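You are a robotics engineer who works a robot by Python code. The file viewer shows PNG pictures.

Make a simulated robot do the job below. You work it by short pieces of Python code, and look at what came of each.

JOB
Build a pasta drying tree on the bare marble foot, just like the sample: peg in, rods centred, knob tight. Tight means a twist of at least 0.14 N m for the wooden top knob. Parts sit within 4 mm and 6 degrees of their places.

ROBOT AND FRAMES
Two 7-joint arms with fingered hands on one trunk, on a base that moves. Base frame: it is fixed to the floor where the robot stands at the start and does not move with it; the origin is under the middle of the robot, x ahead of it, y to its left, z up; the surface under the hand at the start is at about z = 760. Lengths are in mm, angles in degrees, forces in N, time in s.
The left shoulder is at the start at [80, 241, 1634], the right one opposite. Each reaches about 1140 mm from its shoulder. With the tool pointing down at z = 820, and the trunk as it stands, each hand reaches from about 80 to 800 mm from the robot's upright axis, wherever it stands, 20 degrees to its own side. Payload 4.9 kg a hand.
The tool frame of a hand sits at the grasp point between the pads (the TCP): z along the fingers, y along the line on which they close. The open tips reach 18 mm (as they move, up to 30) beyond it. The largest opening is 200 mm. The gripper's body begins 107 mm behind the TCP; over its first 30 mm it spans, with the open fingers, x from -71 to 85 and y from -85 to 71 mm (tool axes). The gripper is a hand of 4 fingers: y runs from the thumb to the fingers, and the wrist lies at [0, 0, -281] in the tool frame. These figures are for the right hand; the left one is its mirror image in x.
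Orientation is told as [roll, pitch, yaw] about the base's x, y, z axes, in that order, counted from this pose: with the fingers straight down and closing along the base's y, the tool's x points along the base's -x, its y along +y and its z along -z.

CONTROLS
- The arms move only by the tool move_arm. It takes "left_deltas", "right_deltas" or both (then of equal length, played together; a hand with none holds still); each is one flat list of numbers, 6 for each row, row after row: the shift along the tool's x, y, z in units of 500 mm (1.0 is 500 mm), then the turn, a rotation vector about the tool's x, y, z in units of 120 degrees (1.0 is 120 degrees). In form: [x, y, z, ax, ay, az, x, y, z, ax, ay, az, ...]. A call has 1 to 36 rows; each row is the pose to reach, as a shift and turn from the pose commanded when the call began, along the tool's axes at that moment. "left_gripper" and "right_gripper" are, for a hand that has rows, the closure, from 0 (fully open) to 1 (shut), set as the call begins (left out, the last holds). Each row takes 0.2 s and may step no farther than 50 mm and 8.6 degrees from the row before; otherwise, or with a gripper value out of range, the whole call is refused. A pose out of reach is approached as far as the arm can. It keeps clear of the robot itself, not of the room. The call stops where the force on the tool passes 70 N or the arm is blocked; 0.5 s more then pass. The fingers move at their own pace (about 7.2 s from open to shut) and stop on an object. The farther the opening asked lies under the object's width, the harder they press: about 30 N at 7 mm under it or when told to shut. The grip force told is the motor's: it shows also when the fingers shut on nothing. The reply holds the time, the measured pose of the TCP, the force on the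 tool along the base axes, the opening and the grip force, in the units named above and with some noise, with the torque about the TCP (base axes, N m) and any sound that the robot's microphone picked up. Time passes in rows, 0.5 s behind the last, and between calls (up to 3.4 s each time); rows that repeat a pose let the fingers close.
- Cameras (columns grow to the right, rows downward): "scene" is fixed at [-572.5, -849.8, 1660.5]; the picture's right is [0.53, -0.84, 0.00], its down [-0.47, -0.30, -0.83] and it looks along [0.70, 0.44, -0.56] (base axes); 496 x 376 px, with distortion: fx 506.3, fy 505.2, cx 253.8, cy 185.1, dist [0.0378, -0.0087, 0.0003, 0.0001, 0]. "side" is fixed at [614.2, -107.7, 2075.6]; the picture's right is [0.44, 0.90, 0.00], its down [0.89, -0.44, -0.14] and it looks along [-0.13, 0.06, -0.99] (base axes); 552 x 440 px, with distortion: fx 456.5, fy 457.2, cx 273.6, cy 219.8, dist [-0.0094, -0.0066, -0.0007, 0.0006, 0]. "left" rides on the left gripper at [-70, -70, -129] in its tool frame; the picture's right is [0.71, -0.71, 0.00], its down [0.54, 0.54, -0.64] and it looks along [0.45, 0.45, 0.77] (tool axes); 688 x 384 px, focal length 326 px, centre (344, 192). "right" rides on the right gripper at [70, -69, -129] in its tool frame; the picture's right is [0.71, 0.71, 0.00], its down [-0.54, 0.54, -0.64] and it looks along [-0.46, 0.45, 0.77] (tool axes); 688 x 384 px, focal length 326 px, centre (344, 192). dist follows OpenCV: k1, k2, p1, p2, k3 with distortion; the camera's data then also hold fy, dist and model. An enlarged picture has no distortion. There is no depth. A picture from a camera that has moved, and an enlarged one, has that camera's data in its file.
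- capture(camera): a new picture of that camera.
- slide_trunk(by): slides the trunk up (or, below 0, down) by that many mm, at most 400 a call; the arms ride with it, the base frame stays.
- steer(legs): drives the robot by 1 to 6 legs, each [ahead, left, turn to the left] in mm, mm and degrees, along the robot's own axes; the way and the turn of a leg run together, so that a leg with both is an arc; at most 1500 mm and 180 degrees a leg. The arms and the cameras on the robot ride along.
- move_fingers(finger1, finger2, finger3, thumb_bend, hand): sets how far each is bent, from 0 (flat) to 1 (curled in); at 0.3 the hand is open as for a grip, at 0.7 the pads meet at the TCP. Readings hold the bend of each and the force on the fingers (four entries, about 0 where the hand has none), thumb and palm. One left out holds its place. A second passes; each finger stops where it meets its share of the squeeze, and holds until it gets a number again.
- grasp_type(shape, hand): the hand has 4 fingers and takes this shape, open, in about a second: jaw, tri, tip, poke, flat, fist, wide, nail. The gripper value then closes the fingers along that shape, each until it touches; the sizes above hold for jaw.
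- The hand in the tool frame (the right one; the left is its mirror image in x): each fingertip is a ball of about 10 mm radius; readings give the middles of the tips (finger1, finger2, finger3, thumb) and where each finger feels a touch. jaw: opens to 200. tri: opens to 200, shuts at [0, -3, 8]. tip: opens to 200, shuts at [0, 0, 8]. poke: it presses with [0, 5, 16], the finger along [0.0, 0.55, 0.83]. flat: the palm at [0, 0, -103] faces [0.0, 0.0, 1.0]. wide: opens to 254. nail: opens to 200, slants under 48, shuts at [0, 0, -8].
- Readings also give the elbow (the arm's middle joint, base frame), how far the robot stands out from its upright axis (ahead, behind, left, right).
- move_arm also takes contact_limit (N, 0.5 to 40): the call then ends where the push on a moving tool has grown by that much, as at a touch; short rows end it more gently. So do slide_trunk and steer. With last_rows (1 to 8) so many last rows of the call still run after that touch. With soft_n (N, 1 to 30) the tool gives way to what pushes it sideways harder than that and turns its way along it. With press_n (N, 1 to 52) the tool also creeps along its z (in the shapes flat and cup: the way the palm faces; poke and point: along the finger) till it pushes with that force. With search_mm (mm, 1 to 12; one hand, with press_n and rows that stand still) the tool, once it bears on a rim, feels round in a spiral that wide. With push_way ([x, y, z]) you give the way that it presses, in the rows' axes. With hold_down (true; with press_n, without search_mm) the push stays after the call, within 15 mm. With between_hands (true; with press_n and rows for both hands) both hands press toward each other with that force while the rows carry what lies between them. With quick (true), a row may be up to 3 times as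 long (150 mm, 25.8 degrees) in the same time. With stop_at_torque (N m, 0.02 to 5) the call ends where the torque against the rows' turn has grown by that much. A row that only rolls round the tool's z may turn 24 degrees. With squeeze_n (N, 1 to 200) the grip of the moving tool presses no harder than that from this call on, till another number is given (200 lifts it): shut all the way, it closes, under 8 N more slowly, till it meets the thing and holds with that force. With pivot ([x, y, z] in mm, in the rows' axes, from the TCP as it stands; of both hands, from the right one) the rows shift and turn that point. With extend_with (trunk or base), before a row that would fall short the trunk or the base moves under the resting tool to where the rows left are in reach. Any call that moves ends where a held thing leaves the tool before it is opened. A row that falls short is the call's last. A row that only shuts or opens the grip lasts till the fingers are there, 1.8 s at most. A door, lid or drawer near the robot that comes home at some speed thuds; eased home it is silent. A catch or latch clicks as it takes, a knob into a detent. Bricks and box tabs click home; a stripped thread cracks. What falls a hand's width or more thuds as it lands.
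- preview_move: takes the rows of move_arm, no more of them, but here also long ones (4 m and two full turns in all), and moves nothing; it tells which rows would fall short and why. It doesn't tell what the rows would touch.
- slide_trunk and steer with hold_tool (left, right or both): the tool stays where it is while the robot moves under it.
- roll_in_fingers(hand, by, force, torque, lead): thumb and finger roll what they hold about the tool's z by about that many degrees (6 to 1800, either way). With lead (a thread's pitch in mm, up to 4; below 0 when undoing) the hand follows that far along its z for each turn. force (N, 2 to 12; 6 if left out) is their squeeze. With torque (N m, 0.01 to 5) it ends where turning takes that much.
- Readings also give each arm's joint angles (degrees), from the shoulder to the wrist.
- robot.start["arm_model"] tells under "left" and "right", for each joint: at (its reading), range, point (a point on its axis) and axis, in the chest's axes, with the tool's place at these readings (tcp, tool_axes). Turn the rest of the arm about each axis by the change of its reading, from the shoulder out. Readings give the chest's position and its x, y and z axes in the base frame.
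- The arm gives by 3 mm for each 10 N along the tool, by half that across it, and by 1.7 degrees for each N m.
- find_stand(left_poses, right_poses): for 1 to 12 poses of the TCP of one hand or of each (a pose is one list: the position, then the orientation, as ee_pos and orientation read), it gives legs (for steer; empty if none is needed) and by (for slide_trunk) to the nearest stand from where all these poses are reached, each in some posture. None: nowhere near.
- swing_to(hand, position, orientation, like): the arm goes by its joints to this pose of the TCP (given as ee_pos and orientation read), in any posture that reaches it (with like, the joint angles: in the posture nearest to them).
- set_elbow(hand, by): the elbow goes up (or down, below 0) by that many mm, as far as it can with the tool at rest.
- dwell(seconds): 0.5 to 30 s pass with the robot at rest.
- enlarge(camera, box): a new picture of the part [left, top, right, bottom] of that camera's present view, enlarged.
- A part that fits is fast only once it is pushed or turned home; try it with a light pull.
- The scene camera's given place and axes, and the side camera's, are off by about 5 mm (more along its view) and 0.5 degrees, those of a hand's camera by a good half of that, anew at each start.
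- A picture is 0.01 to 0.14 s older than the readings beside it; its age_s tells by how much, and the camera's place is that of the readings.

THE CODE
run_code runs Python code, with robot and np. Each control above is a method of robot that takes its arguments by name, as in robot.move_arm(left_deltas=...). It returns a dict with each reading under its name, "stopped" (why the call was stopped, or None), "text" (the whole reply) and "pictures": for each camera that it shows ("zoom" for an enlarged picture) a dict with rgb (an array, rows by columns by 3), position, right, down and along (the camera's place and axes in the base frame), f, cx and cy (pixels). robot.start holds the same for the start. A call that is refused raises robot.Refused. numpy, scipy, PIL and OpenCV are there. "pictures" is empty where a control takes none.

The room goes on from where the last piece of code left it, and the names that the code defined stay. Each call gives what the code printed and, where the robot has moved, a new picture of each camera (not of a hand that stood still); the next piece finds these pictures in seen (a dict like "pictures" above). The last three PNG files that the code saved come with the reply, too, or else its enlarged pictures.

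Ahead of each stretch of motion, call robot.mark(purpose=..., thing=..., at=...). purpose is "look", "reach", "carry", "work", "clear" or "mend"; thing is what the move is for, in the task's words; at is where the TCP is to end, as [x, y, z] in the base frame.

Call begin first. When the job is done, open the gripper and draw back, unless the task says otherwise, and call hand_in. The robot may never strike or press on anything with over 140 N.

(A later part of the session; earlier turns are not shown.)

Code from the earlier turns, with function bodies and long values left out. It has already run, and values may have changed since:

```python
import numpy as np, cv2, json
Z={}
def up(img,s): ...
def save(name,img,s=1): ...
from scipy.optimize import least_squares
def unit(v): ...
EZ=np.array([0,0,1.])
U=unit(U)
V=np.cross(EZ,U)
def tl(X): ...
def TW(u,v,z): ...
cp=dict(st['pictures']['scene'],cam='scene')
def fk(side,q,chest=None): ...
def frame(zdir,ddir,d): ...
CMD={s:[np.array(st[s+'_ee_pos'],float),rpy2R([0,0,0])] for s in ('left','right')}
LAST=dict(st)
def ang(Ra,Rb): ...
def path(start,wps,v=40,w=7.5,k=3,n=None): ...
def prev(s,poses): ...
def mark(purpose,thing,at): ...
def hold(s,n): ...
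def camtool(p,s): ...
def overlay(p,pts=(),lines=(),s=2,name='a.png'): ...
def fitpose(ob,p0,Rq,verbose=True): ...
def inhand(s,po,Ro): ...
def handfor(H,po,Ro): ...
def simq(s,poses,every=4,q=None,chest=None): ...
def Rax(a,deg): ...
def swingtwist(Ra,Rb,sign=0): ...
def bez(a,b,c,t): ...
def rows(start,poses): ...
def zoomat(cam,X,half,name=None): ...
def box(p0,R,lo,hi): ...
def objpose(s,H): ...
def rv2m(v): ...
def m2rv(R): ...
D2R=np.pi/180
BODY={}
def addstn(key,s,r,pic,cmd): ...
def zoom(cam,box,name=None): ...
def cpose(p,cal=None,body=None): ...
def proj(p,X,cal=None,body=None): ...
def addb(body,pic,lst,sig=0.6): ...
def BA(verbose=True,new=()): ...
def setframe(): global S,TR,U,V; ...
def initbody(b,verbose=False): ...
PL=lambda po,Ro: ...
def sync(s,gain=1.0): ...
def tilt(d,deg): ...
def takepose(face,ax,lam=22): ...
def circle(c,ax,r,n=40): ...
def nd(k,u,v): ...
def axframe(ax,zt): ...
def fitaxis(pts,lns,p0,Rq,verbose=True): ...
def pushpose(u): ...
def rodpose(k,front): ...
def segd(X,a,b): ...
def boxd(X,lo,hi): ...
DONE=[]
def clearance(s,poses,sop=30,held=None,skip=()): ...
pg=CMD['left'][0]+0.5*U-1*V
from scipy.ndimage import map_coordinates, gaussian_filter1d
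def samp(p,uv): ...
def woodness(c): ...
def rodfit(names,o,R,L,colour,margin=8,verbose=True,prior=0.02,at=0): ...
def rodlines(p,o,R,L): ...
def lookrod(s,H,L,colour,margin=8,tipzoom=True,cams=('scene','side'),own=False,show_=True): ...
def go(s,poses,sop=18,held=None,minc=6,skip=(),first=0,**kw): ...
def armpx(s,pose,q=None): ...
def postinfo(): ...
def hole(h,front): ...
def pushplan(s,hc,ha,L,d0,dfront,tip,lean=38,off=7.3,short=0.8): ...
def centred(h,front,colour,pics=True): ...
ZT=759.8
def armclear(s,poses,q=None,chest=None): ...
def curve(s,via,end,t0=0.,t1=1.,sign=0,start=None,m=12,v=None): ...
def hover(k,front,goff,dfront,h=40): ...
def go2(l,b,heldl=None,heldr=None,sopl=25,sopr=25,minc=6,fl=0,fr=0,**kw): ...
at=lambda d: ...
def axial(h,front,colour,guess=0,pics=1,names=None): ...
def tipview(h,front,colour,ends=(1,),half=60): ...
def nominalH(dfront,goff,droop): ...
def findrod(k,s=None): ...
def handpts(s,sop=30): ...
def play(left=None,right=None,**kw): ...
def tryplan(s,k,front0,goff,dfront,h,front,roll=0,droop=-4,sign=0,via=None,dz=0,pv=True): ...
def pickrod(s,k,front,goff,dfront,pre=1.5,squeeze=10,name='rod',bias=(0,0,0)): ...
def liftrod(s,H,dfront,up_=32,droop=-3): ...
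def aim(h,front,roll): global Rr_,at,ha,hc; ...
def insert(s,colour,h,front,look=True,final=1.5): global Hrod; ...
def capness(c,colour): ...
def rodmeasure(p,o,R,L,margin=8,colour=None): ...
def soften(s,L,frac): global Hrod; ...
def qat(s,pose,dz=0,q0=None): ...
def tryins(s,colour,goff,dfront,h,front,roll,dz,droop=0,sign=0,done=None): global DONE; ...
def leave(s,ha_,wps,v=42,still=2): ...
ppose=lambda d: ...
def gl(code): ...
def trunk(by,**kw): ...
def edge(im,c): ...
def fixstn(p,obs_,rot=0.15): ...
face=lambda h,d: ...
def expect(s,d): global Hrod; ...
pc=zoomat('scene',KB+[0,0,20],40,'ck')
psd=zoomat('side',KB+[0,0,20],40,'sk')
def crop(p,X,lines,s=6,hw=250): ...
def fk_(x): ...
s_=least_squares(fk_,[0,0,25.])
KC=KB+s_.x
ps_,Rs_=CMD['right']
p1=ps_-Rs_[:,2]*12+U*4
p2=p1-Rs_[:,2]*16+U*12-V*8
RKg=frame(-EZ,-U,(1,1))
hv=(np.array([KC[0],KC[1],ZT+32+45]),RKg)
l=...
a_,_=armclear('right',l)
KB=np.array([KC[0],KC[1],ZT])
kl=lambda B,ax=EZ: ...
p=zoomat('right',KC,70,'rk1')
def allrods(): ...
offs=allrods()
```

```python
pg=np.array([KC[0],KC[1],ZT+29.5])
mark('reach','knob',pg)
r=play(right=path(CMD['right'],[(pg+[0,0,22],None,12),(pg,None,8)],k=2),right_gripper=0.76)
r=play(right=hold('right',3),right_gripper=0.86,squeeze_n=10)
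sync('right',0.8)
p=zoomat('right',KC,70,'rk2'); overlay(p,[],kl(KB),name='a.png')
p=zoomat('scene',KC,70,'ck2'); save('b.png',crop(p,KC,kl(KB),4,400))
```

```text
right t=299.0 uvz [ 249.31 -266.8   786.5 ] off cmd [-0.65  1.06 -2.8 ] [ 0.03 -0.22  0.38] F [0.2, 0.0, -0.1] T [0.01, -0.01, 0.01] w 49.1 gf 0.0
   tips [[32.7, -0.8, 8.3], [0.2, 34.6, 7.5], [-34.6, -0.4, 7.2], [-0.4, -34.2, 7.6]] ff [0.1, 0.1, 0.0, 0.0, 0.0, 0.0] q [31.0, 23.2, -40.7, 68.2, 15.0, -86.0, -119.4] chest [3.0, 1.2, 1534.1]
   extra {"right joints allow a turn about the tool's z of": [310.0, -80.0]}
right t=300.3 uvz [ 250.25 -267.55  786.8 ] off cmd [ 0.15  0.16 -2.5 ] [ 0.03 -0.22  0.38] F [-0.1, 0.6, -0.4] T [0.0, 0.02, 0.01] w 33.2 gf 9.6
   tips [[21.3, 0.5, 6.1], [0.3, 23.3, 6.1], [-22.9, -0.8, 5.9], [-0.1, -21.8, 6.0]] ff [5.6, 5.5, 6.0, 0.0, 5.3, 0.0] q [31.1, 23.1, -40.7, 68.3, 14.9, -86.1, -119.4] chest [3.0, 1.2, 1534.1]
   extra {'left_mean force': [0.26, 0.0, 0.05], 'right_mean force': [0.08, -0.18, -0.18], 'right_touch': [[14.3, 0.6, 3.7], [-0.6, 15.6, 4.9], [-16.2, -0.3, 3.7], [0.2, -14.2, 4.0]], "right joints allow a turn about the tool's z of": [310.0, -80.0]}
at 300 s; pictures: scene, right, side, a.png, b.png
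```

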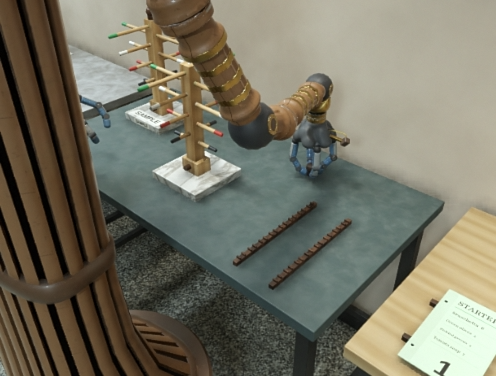

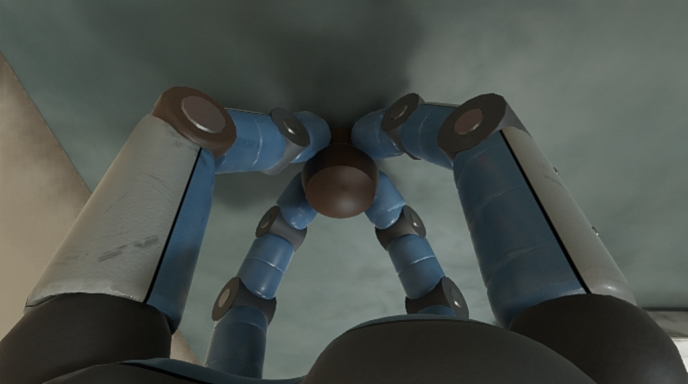

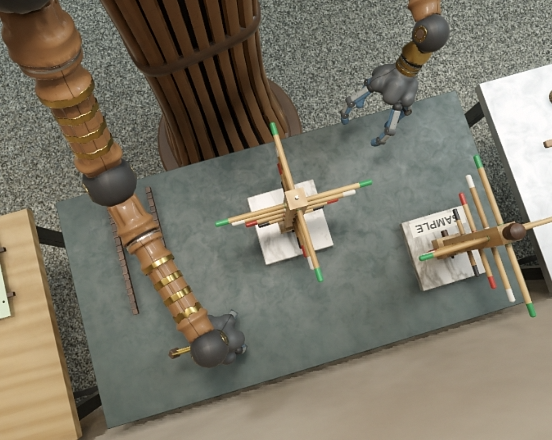

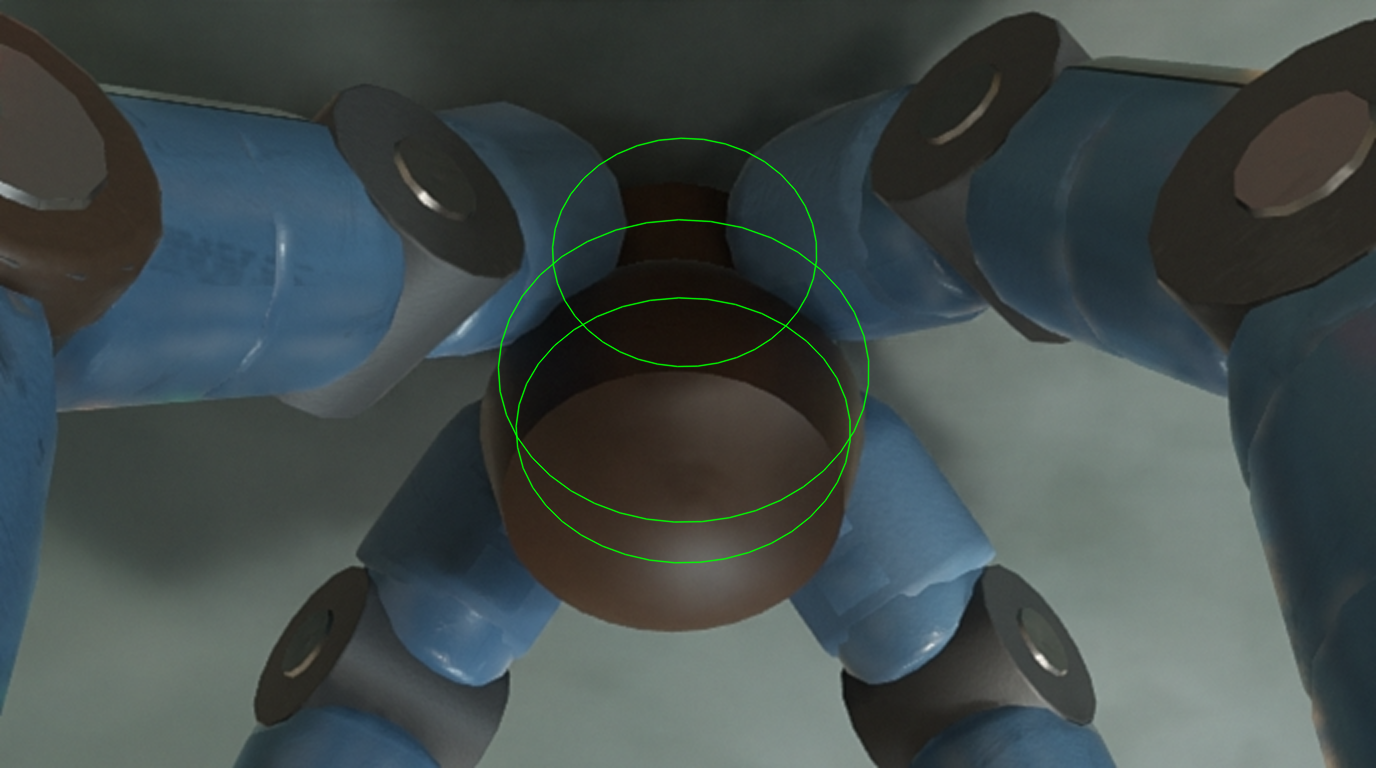

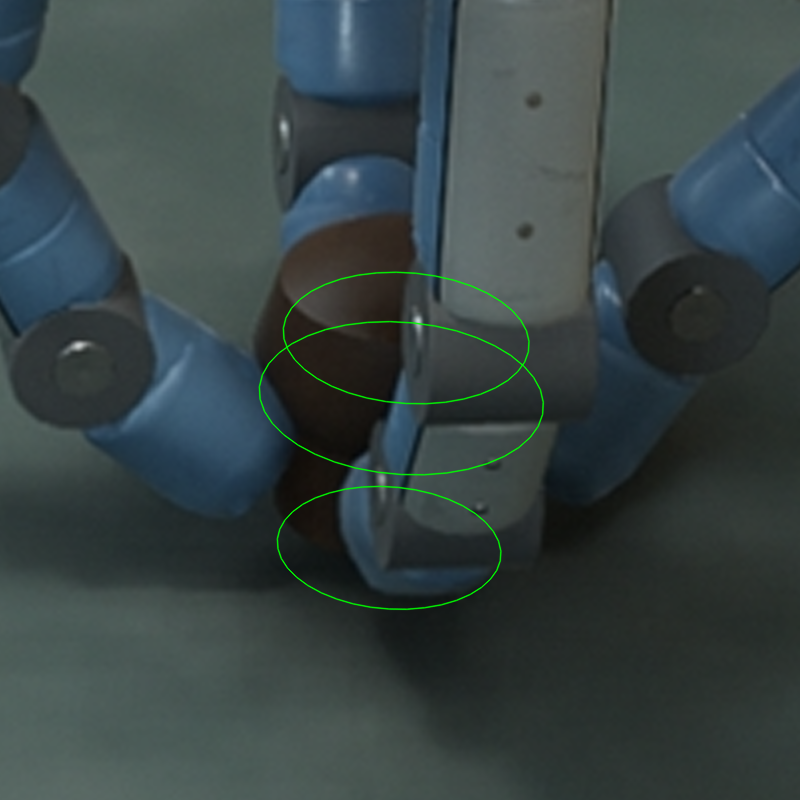

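```python
def gam(im,g=0.45): return (255*(im/255.)**g).astype(np.uint8)
def enh(p,X,lines=(),s=4,hw=480):
    q=dict(p); a=p['rgb'].astype(float); q['rgb']=np.clip((gam(a)-50.)*1.9,0,255).astype(np.uint8); return crop(q,X,lines,s,hw)
save('a.png',enh(Z['rk1'],KB+[0,0,19])); save('b.png',enh(Z['rk2'],KB+[0,0,28]))
print(proj(Z['rk1'],KB+[0,0,19])*4,proj(Z['rk2'],KB+[0,0,28])*4)
```

```text
[1360.79  721.97] [1367.19  811.13]
at 300 s; pictures: a.png, b.png
```

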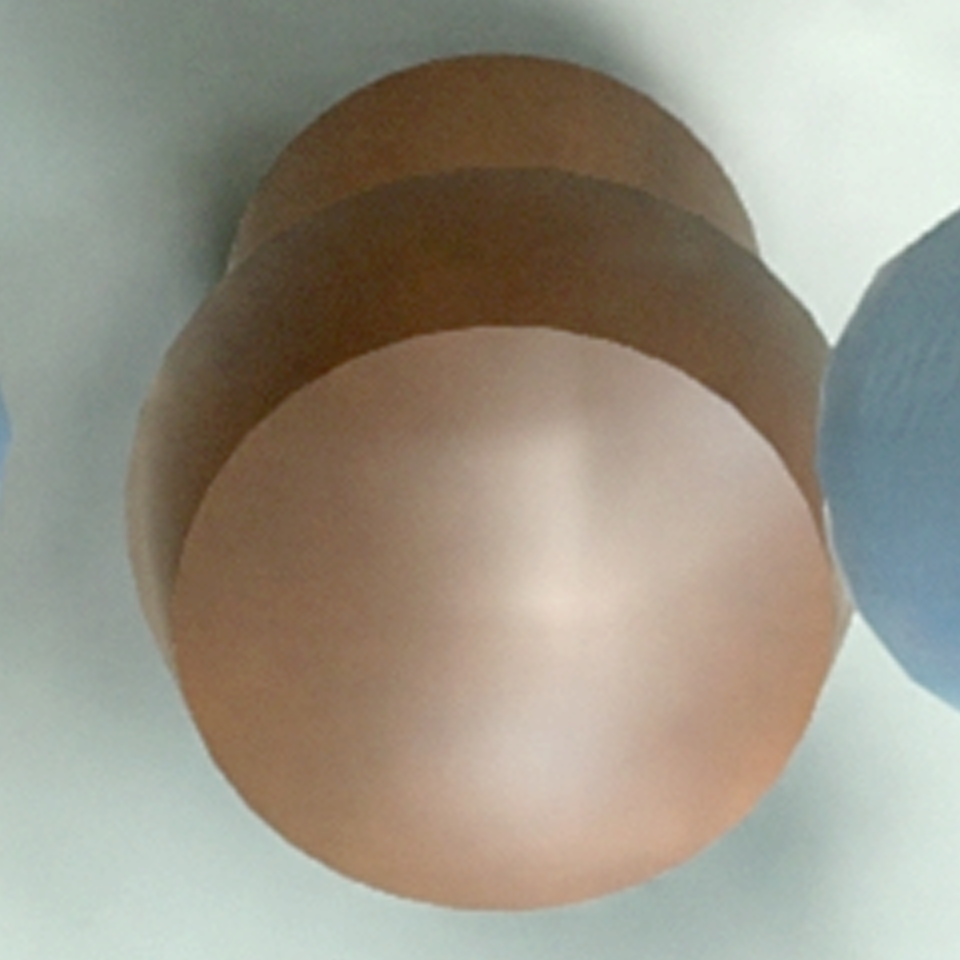

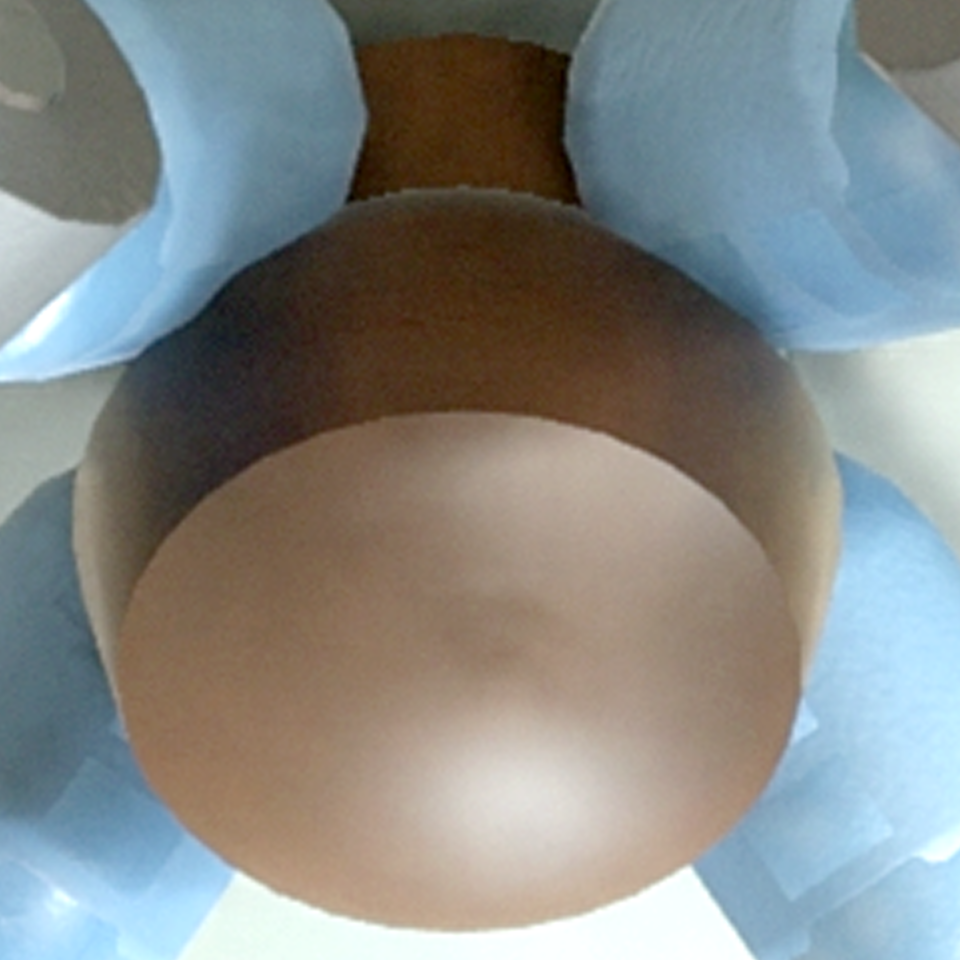

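```python
KSH=np.array([15,14,16.2,24,19,34.5,16.2])
def krings(sh): return [(0,sh[0]),(sh[1],sh[2]),(sh[3],sh[4]),(sh[5],sh[6])]
def klines(B,ax): return [circle(B+ax*z_,ax,r_,60) for z_,r_ in krings(KSH)]
def karcs(p,B,ax,sh,arcs):
    co,_=cpose(p); n=unit((co-B)-((co-B)@ax)*ax); t=np.cross(ax,n); out=[]
    for (z_,r_),A in zip(krings(sh),arcs):
        A=np.array(A)*D2R; f=lambda A:proj(p,B+ax*z_+r_*(np.cos(A)[:,None]*n+np.sin(A)[:,None]*t))
        uv=f(A); d=f(A+.01)-uv; d/=np.linalg.norm(d,axis=1)[:,None]; out.append(np.c_[uv,d[:,1],-d[:,0]])
    return np.vstack(out)
def kfit(p,B,ax,arcs,shape=False,mgs=(9,4,2.5)):
    q=dict(p); q['rgb']=gam(p['rgb'].astype(float)); sh=KSH.copy(); e1=unit(np.cross(ax,[1,0,0])); e2=np.cross(ax,e1)
    un=(lambda x:(B+[x[0],x[1],0],ax,sh+x[2:9])) if shape else (lambda x:(B+x[:3],unit(ax+(x[3]*e1+x[4]*e2)*D2R),sh))
    x=np.zeros(9 if shape else 5)
    for mg in mgs:
        A=karcs(p,*un(x),arcs); ts=np.arange(-mg-3,mg+3.01,.1)
        I=samp(q,A[:,None,:2]+ts[None,:,None]*A[:,None,2:]); G=np.nan_to_num(np.linalg.norm(gaussian_filter1d(I,9,axis=1,order=1),axis=-1))[:,30:-30]
        E=A[:,:2]+ts[30:-30][G.argmax(1)][:,None]*A[:,2:]
        f=lambda x:np.r_[((karcs(p,*un(x),arcs)[:,:2]-E)*A[:,2:]).sum(1),x*.03]
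        s_=least_squares(f,x,loss='soft_l1',f_scale=.4); x=s_.x
    print('kfit rms px',np.sqrt(np.mean(s_.fun**2)).round(2),'median',np.median(np.abs(s_.fun)).round(2)); return un(x)
full=list(range(0,360,6))
B1,_,sh=kfit(Z['rk1'],KB,EZ,[range(-75,76,5),range(-45,46,5),list(range(65,100,4))+list(range(-96,-64,4)),full],shape=True); print(B1-KB,sh); KSH=sh
ARC=[range(-17,18,2),range(-18,19,2),list(range(62,95,3))+list(range(-92,-61,3)),full]
B2,ax2,_=kfit(Z['rk2'],KB+[0.8,0,7.5],EZ,ARC)
pb,Rb=BODY[Z['rk2']['stn']]; HK=(Rb.T@(B2-pb),Rb.T@ax2); print('base in hand',HK[0],'axis deg',np.degrees(HK[1]),'world',B2-KB,np.degrees(ax2),pb-CMD['right'][0],m2rv(Rb@CMD['right'][1].T))
save('a.png',enh(Z['rk1'],KB+[0,0,19],klines(B1,EZ))); save('b.png',enh(Z['rk2'],KB+[0,0,28],klines(B2,ax2))); save('c.png',enh(Z['ck2'],KB+[0,0,28],klines(B2,ax2),6,400))
```

```text
kfit rms px 0.8 median 0.17
[-0.93  0.05  0.  ] [15.05 24.22 19.05 24.09 18.96 35.16 16.07]
kfit rms px 1.2 median 0.34
base in hand [-1.36 -0.39 19.63] axis deg [  0.37   0.75 -57.29] world [1.67 1.01 7.4 ] [-0.94  0.33 57.29] [ 0.15  0.39 -0.47] [ 0.06 -0.2   0.36]
at 300 s; pictures: a.png, b.png, c.png
```

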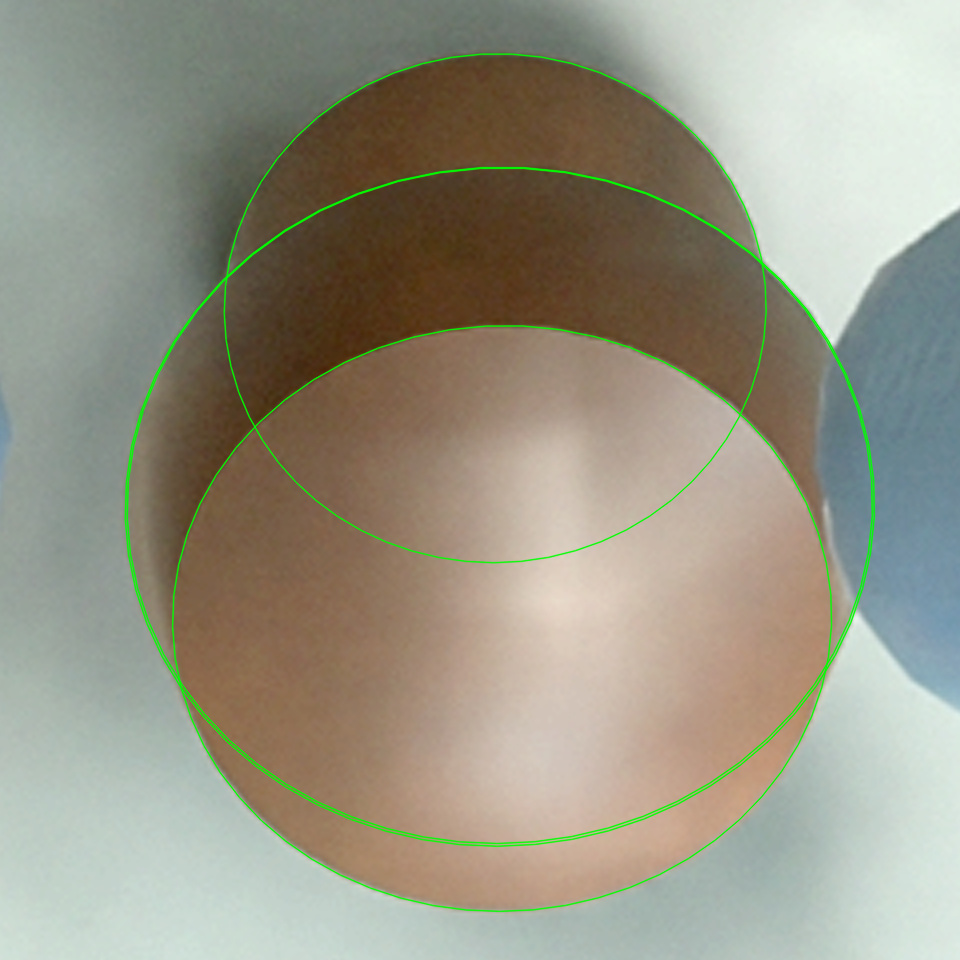

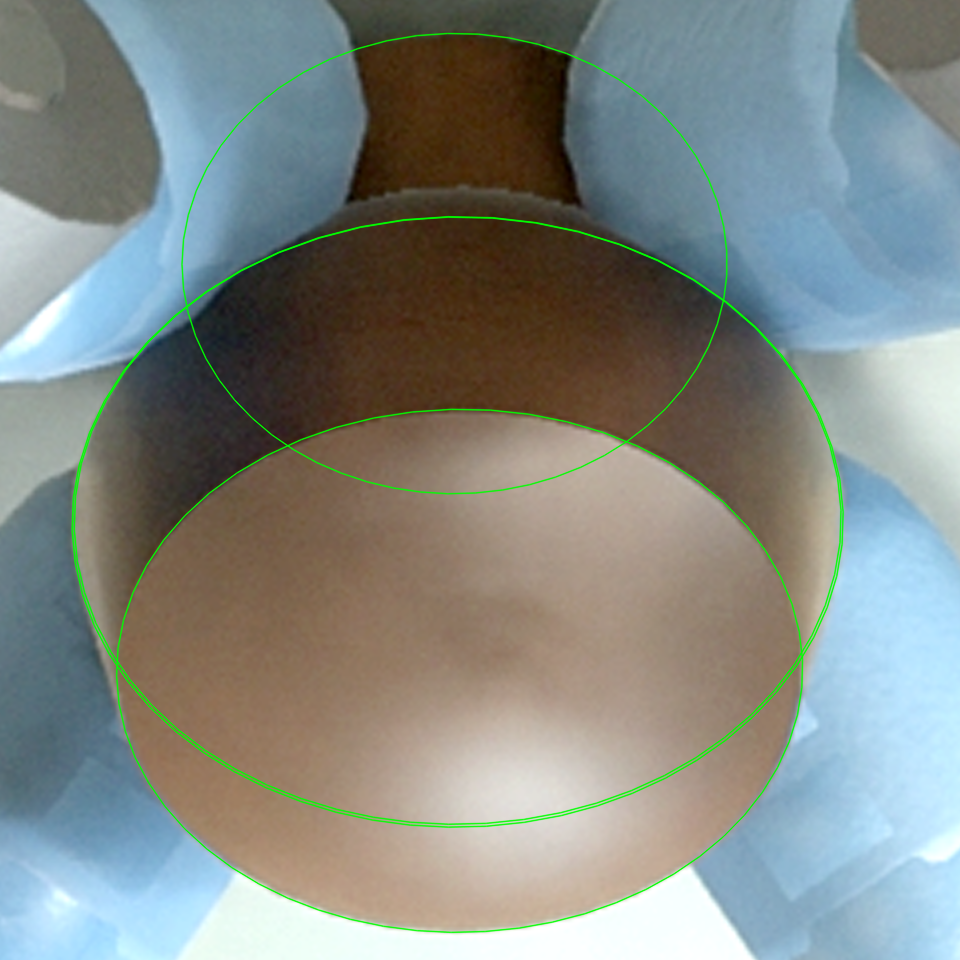

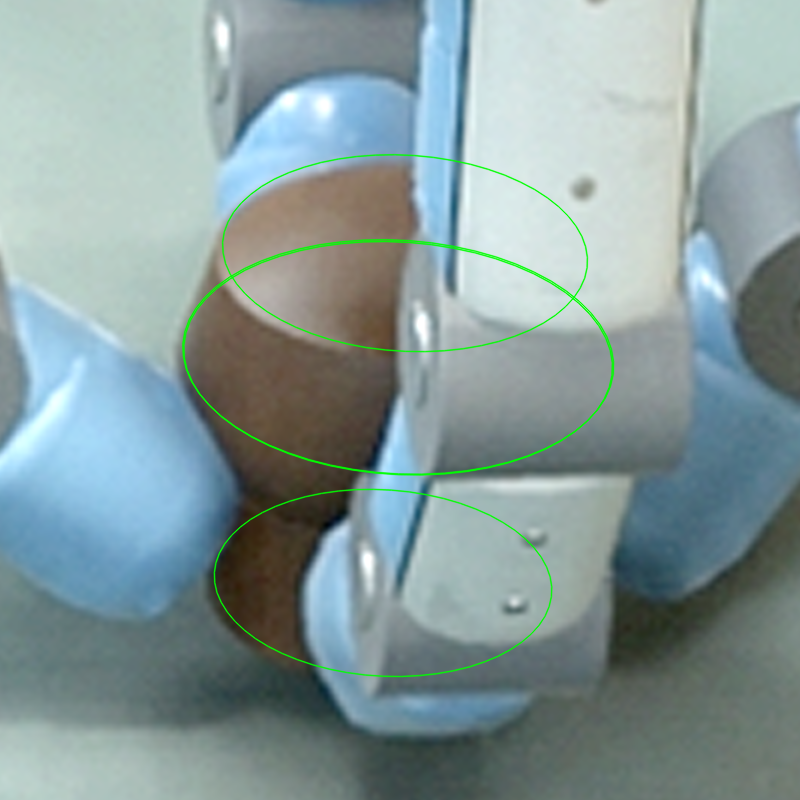

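```python
ARC[1]=[]; ARC=[list(a) for a in ARC]
po,Ro=BODY['post']; PT=po+Ro@[0,0,304.8]; PA=Ro[:,2]; print('post top',PT,tl(PT),np.degrees(PA))
RKt=Rax(EZ,72)@RKg; top=(PT+[0,0,14+19.6+10],RKt)
for by in (240,285):
    ch=np.array(LAST['chest position'])+[0,0,by]; s0=(CMD['right'][0]+[0,0,by],CMD['right'][1])
    l=path(s0,curve('right',TW(110,-120,1260),top,start=s0,m=10),v=36,k=3); print(by,len(l)); armclear('right',l,chest=ch); q_=simq('right',l,4,chest=ch); clearance('right',l,23)
    pts=fk('right',q_,ch)[2]; print('scene px',proj(cp,pts[[1,3,5]]).round().tolist(),proj(cp,PT).round())
clearance('left',[(CMD['left'][0]+[0,0,z_],CMD['left'][1]) for z_ in range(0,290,20)],70)
p=zoomat('side',PT,45,'st1'); save('a.png',crop(p,PT,[circle(PT+PA*z_,PA,r_) for z_,r_ in ((0,4),(14,3.2))]+[[PT+Ro@[a,b,0] for a,b in ((20,20),(20,-20),(-20,-20),(-20,20),(20,20))]],4,400))
```

```text
post top [ 479.62   16.72 1139.9 ] [   0.74   -0.69 1139.9 ] [ 0.17 -0.27 57.29]
240 15
right arm {} q end [  30.   13.  -71.  109.   13. -113. -152.] min j6 -115.0 j7 -152.0 -119.0 min j4 68.0
0 [  31.   24.  -41.   68.   15.  -86. -119.] 0.0 elbow [-149. -369. 1378.] wrist [ 248. -265. 1312.]
4 [  34.   17.  -47.   89.   13. -101. -128.] 0.0 elbow [-194. -358. 1356.] wrist [ 189. -203. 1395.]
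8 [  33.   14.  -55.  105.   12. -113. -139.] 0.0 elbow [-221. -339. 1346.] wrist [ 106. -114. 1468.]
12 [  30.   13.  -68.  110.   13. -114. -150.] 0.0 elbow [-234. -322. 1341.] wrist [  16.  -17. 1471.]
14 [  30.   13.  -71.  109.   13. -113. -152.] 0.0 elbow [-232. -321. 1342.] wrist [   1.   -1. 1464.]
clear {'post': (10, 14), 'rods': (41, 14)}
scene px [[115.0, -280.0], [205.0, 37.0], [180.0, -67.0]] [190.  64.]
285 15
right arm {} q end [  30.    9.  -69.  104.    9. -107. -156.] min j6 -110.0 j7 -156.0 -119.0 min j4 68.0
0 [  31.   24.  -41.   68.   15.  -86. -119.] 0.0 elbow [-149. -369. 1423.] wrist [ 247. -265. 1357.]
4 [  34.   17.  -47.   88.   12.  -99. -129.] 0.0 elbow [-197. -356. 1400.] wrist [ 186. -200. 1425.]
8 [  34.   12.  -56.  102.   10. -109. -141.] 0.0 elbow [-236. -333. 1386.] wrist [ 101. -109. 1479.]
12 [  31.    9.  -67.  105.    9. -108. -154.] 0.0 elbow [-259. -314. 1380.] wrist [  15.  -16. 1471.]
14 [  30.    9.  -69.  104.    9. -107. -156.] 0.0 elbow [-260. -312. 1380.] wrist [   1.   -1. 1464.]
clear {'post': (10, 14), 'rods': (41, 14)}
scene px [[109.0, -331.0], [189.0, 19.0], [180.0, -67.0]] [190.  64.]
clear {}
at 300 s; pictures: a.png
```

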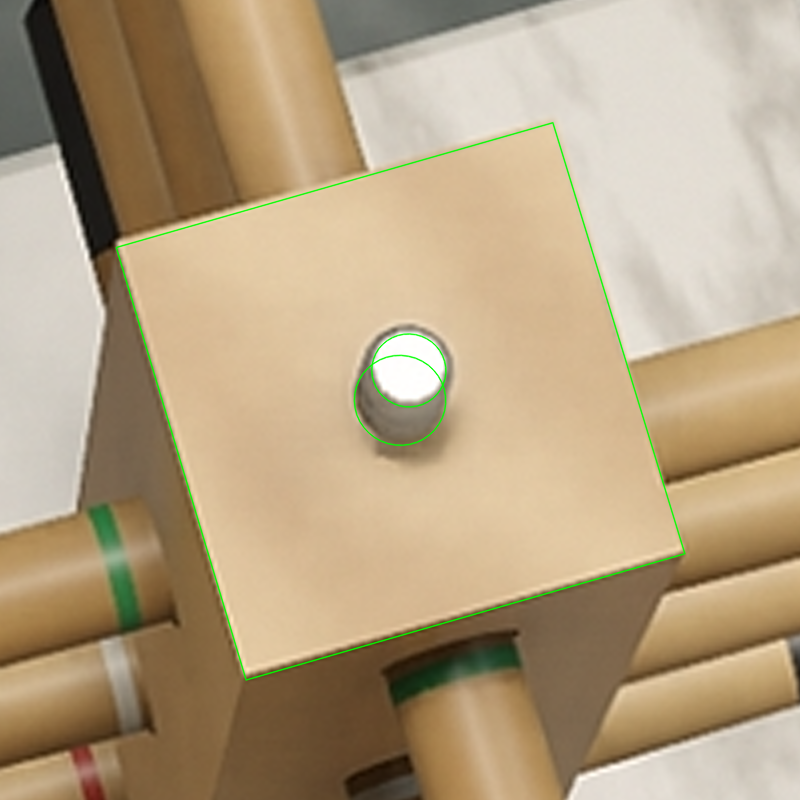

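```python
RKt=frame(-PA,Rax(EZ,72)@(-U),(1,1)); top=(PT+PA*(14+7)-RKt@HK[0],RKt)
mark('carry','knob',top[0])
r=trunk(285); sync('right',0.6); sync('left',0.8)
s0=CMD['right']; l=path(s0,curve('right',TW(110,-120,1265),(top[0]+[0,0,12],RKt),m=10)+[(*top,6)],v=36,w=6.5,k=3); armclear('right',l)
r=go('right',l,sop=23,minc=5)
def lookknob(tag):
    global HK
    pr=zoomat('right',CMD['right'][0]+CMD['right'][1]@[0,0,15],85,'r'+tag); pb,Rb=BODY[pr['stn']]
    B,ax,_=kfit(pr,pb+Rb@HK[0],Rb@HK[1],ARC); HK=(Rb.T@(B-pb),Rb.T@ax); print('base in hand',HK[0],'axis deg',np.degrees(HK[1]),'base over post top',(B-PT)@TR)
    return B,ax
B,ax=lookknob('k3')
plines=[circle(PT+PA*z_,PA,r_) for z_,r_ in ((0,4),(14,3.2))]+[[PT+Ro@[a,b,0] for a,b in ((20,20),(20,-20),(-20,-20),(-20,20),(20,20))]]
overlay(Z['rk3'],[],plines+klines(B,ax),name='a.png')
p=zoomat('left',PT+[0,0,15],60,'lk3'); overlay(p,[],plines+klines(B,ax),name='b.png')
p=zoomat('scene',PT+[0,0,15],60,'ck3'); save('c.png',crop(p,PT+[0,0,20],plines+klines(B,ax),4,450))
```

```text
left t=304.3 uvz [-195.42  278.37 1166.  ] off cmd [ 4.25 -2.38 -4.  ] [-0.04 -0.04  0.12] F [0.1, -0.2, 0.1] T [-0.01, -0.01, 0.0] w 119.4 gf 0.0
   tips [[-69.9, -0.5, 7.9], [-0.1, 70.3, 7.7], [68.2, 1.0, 8.4], [-0.2, -70.7, 7.9]] ff [0.0, 0.0, 0.0, 0.0, 0.0, 0.1] q [-49.0, -54.6, 42.0, 119.7, 64.4, -58.0, -108.9] chest [4.5, 1.4, 1819.3]
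   extra {'right_touch': [[14.6, 0.1, 4.4], [0.6, 15.3, 4.1], [-16.0, -0.4, 4.1], [0.1, -14.0, 4.0]]}
right t=304.3 uvz [ 250.43 -266.81 1070.3 ] off cmd [ 0.33  0.73 -2.  ] [ 0.03 -0.22  0.38] F [-0.2, 0.4, 0.5] T [0.01, 0.03, 0.04] w 33.2 gf 9.9
   tips [[21.3, 0.5, 6.1], [0.3, 23.3, 6.1], [-24.7, 0.1, 5.7], [-0.1, -21.8, 6.0]] ff [5.4, 5.4, 5.8, 0.0, 5.2, 0.1] q [31.7, 23.3, -41.7, 68.2, 15.3, -85.9, -119.1] chest [4.5, 1.4, 1819.3]
   extra {'right_touch': [[14.6, 0.1, 4.4], [0.6, 15.3, 4.1], [-16.0, -0.4, 4.1], [0.1, -14.0, 4.0]]}
chest moved 285.20000000000005 travel [-837.0, 3.0]
right arm {} q end [  34.    9.  -73.  104.   10. -107. -156.] min j6 -111.0 j7 -156.0 -119.0 min j4 68.0
clear {'post': (7, 17), 'rods': (37, 17)}
right t=309.0 uvz [   0.6    -3.58 1181.6 ] off cmd [-0.78 -1.22  1.07] [-0.23  0.05  0.08] F [-0.5, 0.3, 0.1] T [0.0, -0.01, 0.01] w 33.1 gf 10.1
   tips [[21.3, 0.5, 6.1], [0.3, 23.3, 6.1], [-22.9, 0.0, 5.7], [0.6, -21.5, 6.0]] ff [6.4, 5.4, 6.8, 0.1, 5.7, 0.1] q [26.3, 6.0, -62.9, 105.1, 5.9, -107.7, -159.2] chest [2.4, 2.8, 1818.8]
   extra {'right_touch': [[14.6, 0.2, 4.0], [0.0, 16.0, 3.5], [-15.9, 1.1, 3.7], [0.6, -13.9, 3.8]], "right joints allow a turn about the tool's z of": [330.0, -80.0]}
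kfit rms px 0.81 median 0.31
base in hand [-1.22  0.08 19.6 ] axis deg [ -0.45   1.46 -57.28] base over post top [-1.13 -1.07 21.95]
at 309 s; pictures: scene, right, left, side, a.png, b.png, c.png
```

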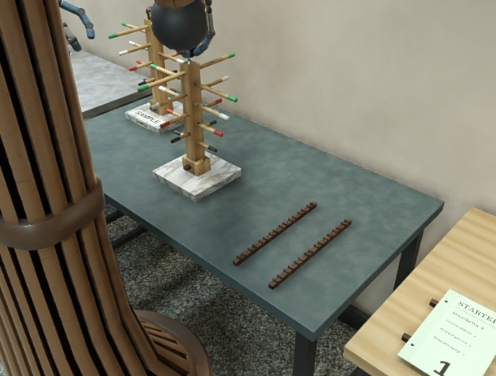

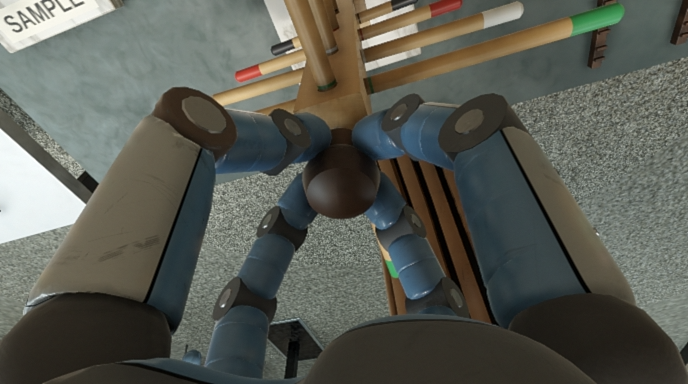

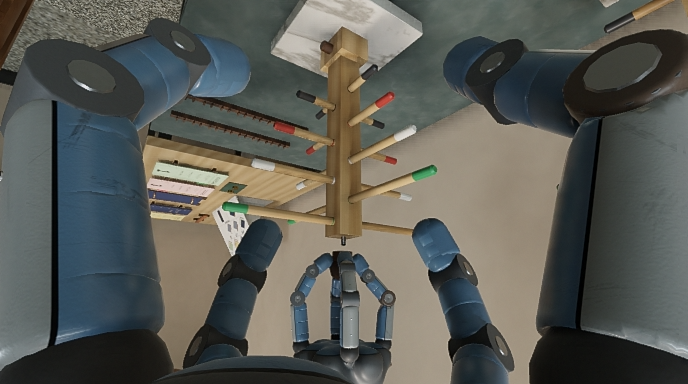

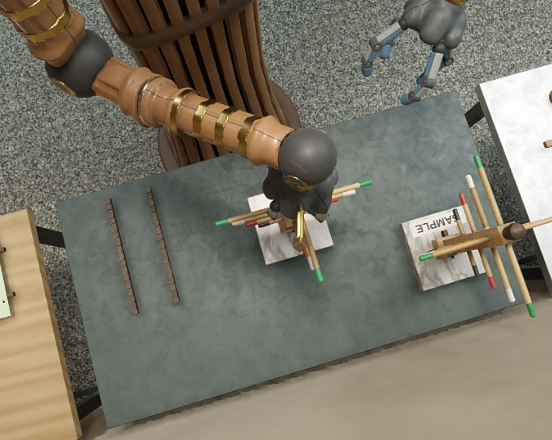

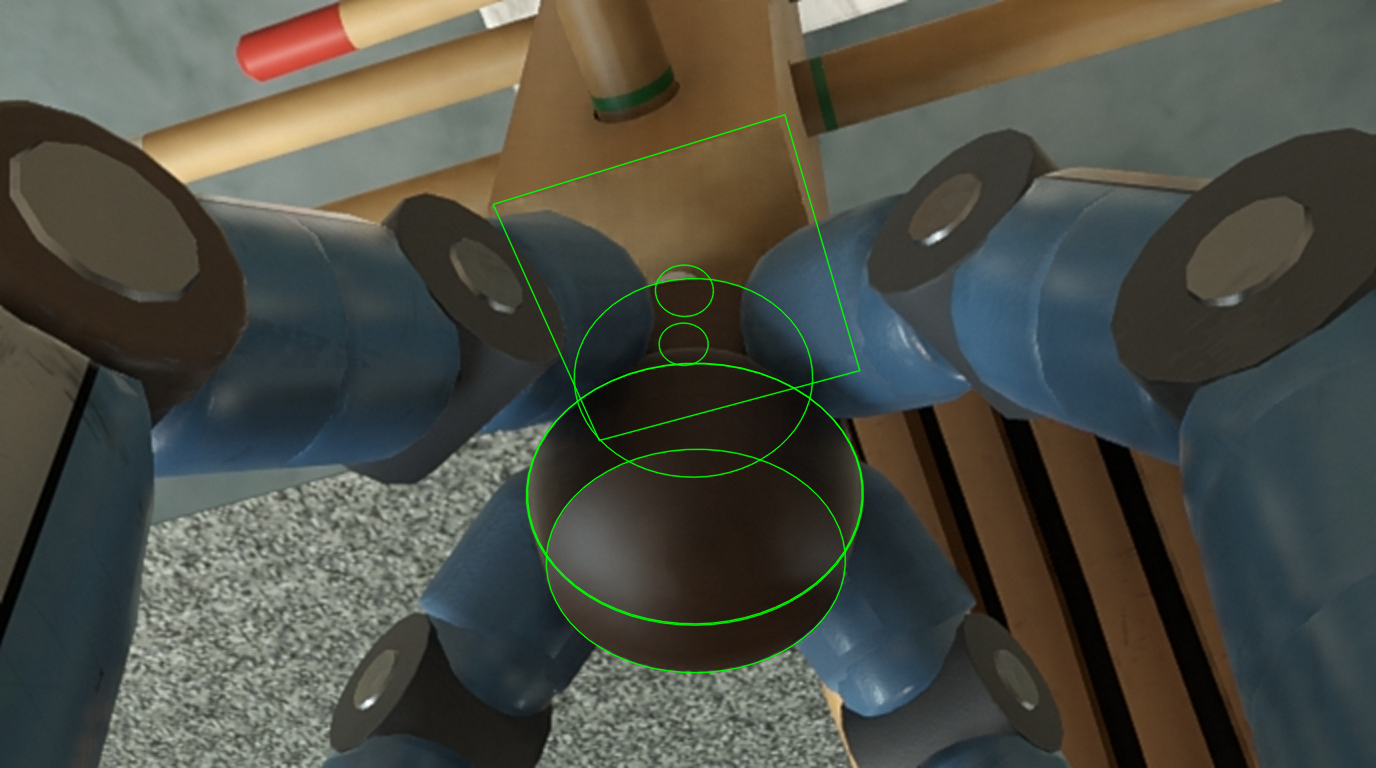

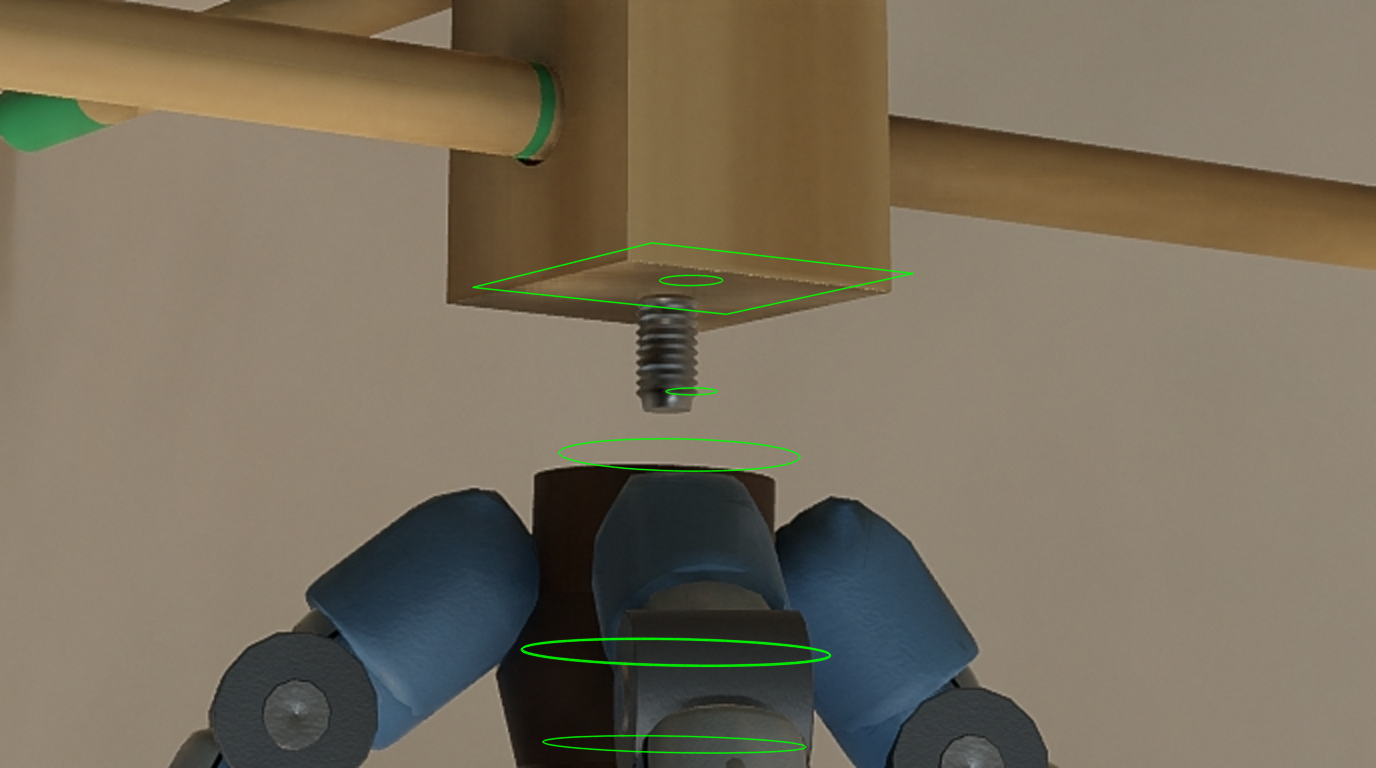

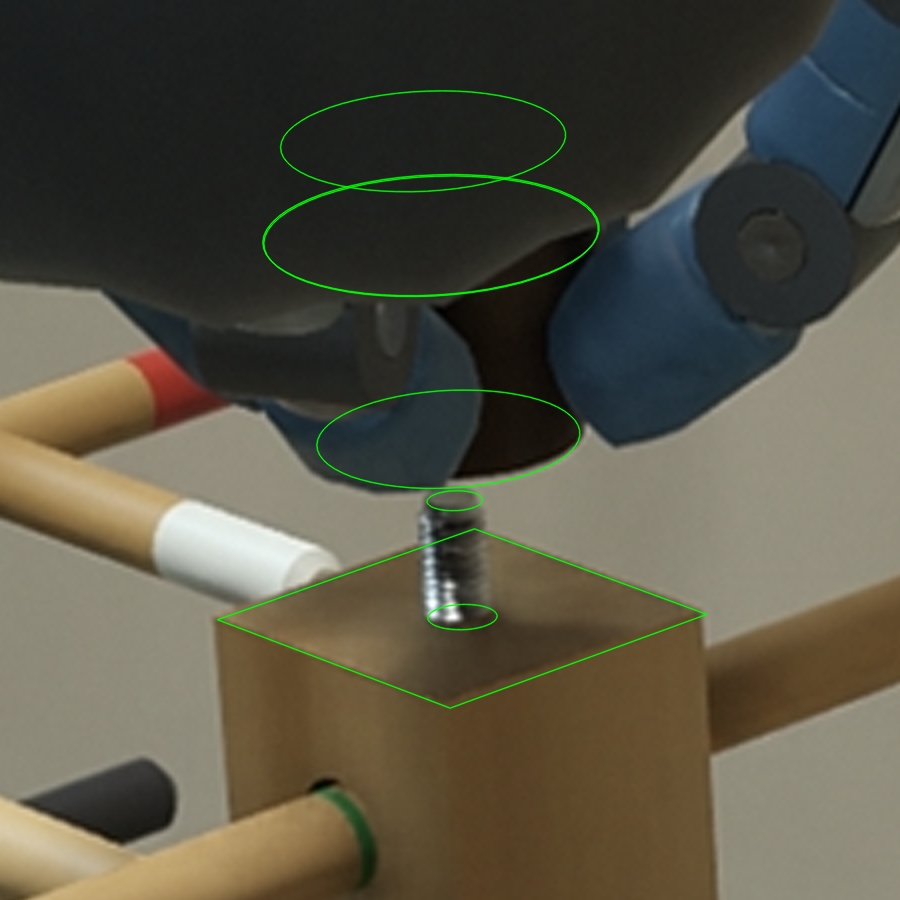

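```python
ps_=CMD['right'][0]; d_=0.9*U+0.95*V
mark('carry','knob',ps_+d_-[0,0,10])
r=play(right=path(CMD['right'],[(ps_+d_-[0,0,4],None,2.5),(ps_+d_-[0,0,13],None,1.3)],k=1),contact_limit=2.5)
def seeknob(tag):
    B,ax=lookknob(tag); overlay(Z['r'+tag],[],plines+klines(B,ax),name='a.png')
    pl=zoomat('left',PT+[0,0,15],60,'l'+tag); pc_=zoomat('scene',PT+[0,0,15],60,'c'+tag)
    save('b.png',np.hstack([up(pl['rgb'],2)[:,288:1048],crop(pc_,PT+[0,0,20],plines[2:]+klines(B,ax)[:1],4,384)]))
    return B,ax
B,ax=seeknob('k4')
```

```text
right t=311.5 uvz [   0.39   -4.73 1168.9 ] off cmd [-2.23 -3.1   1.37] [-0.13  0.08  0.08] F [0.8, 0.7, -0.6] T [-0.02, 0.0, 0.01] w 33.1 gf 9.6
   tips [[21.5, 0.9, 5.8], [0.3, 23.3, 6.1], [-22.9, 0.0, 5.7], [0.6, -21.5, 6.0]] ff [5.9, 5.6, 7.2, 0.0, 6.1, 0.0] q [26.4, 5.6, -62.8, 103.5, 5.4, -105.9, -159.7] chest [2.3, 2.9, 1818.8]
   extra {'right_touch': [[13.4, 0.3, 4.0], [0.0, 15.9, 4.2], [-15.4, 1.3, 4.8], [0.9, -13.9, 4.1]], "right joints allow a turn about the tool's z of": [330.0, -80.0]}
kfit rms px 0.77 median 0.29
base in hand [-1.22  0.1  19.48] axis deg [ -0.37   1.22 -57.28] base over post top [-0.51 -1.36  9.01]
at 312 s; pictures: scene, right, side, a.png, b.png
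```

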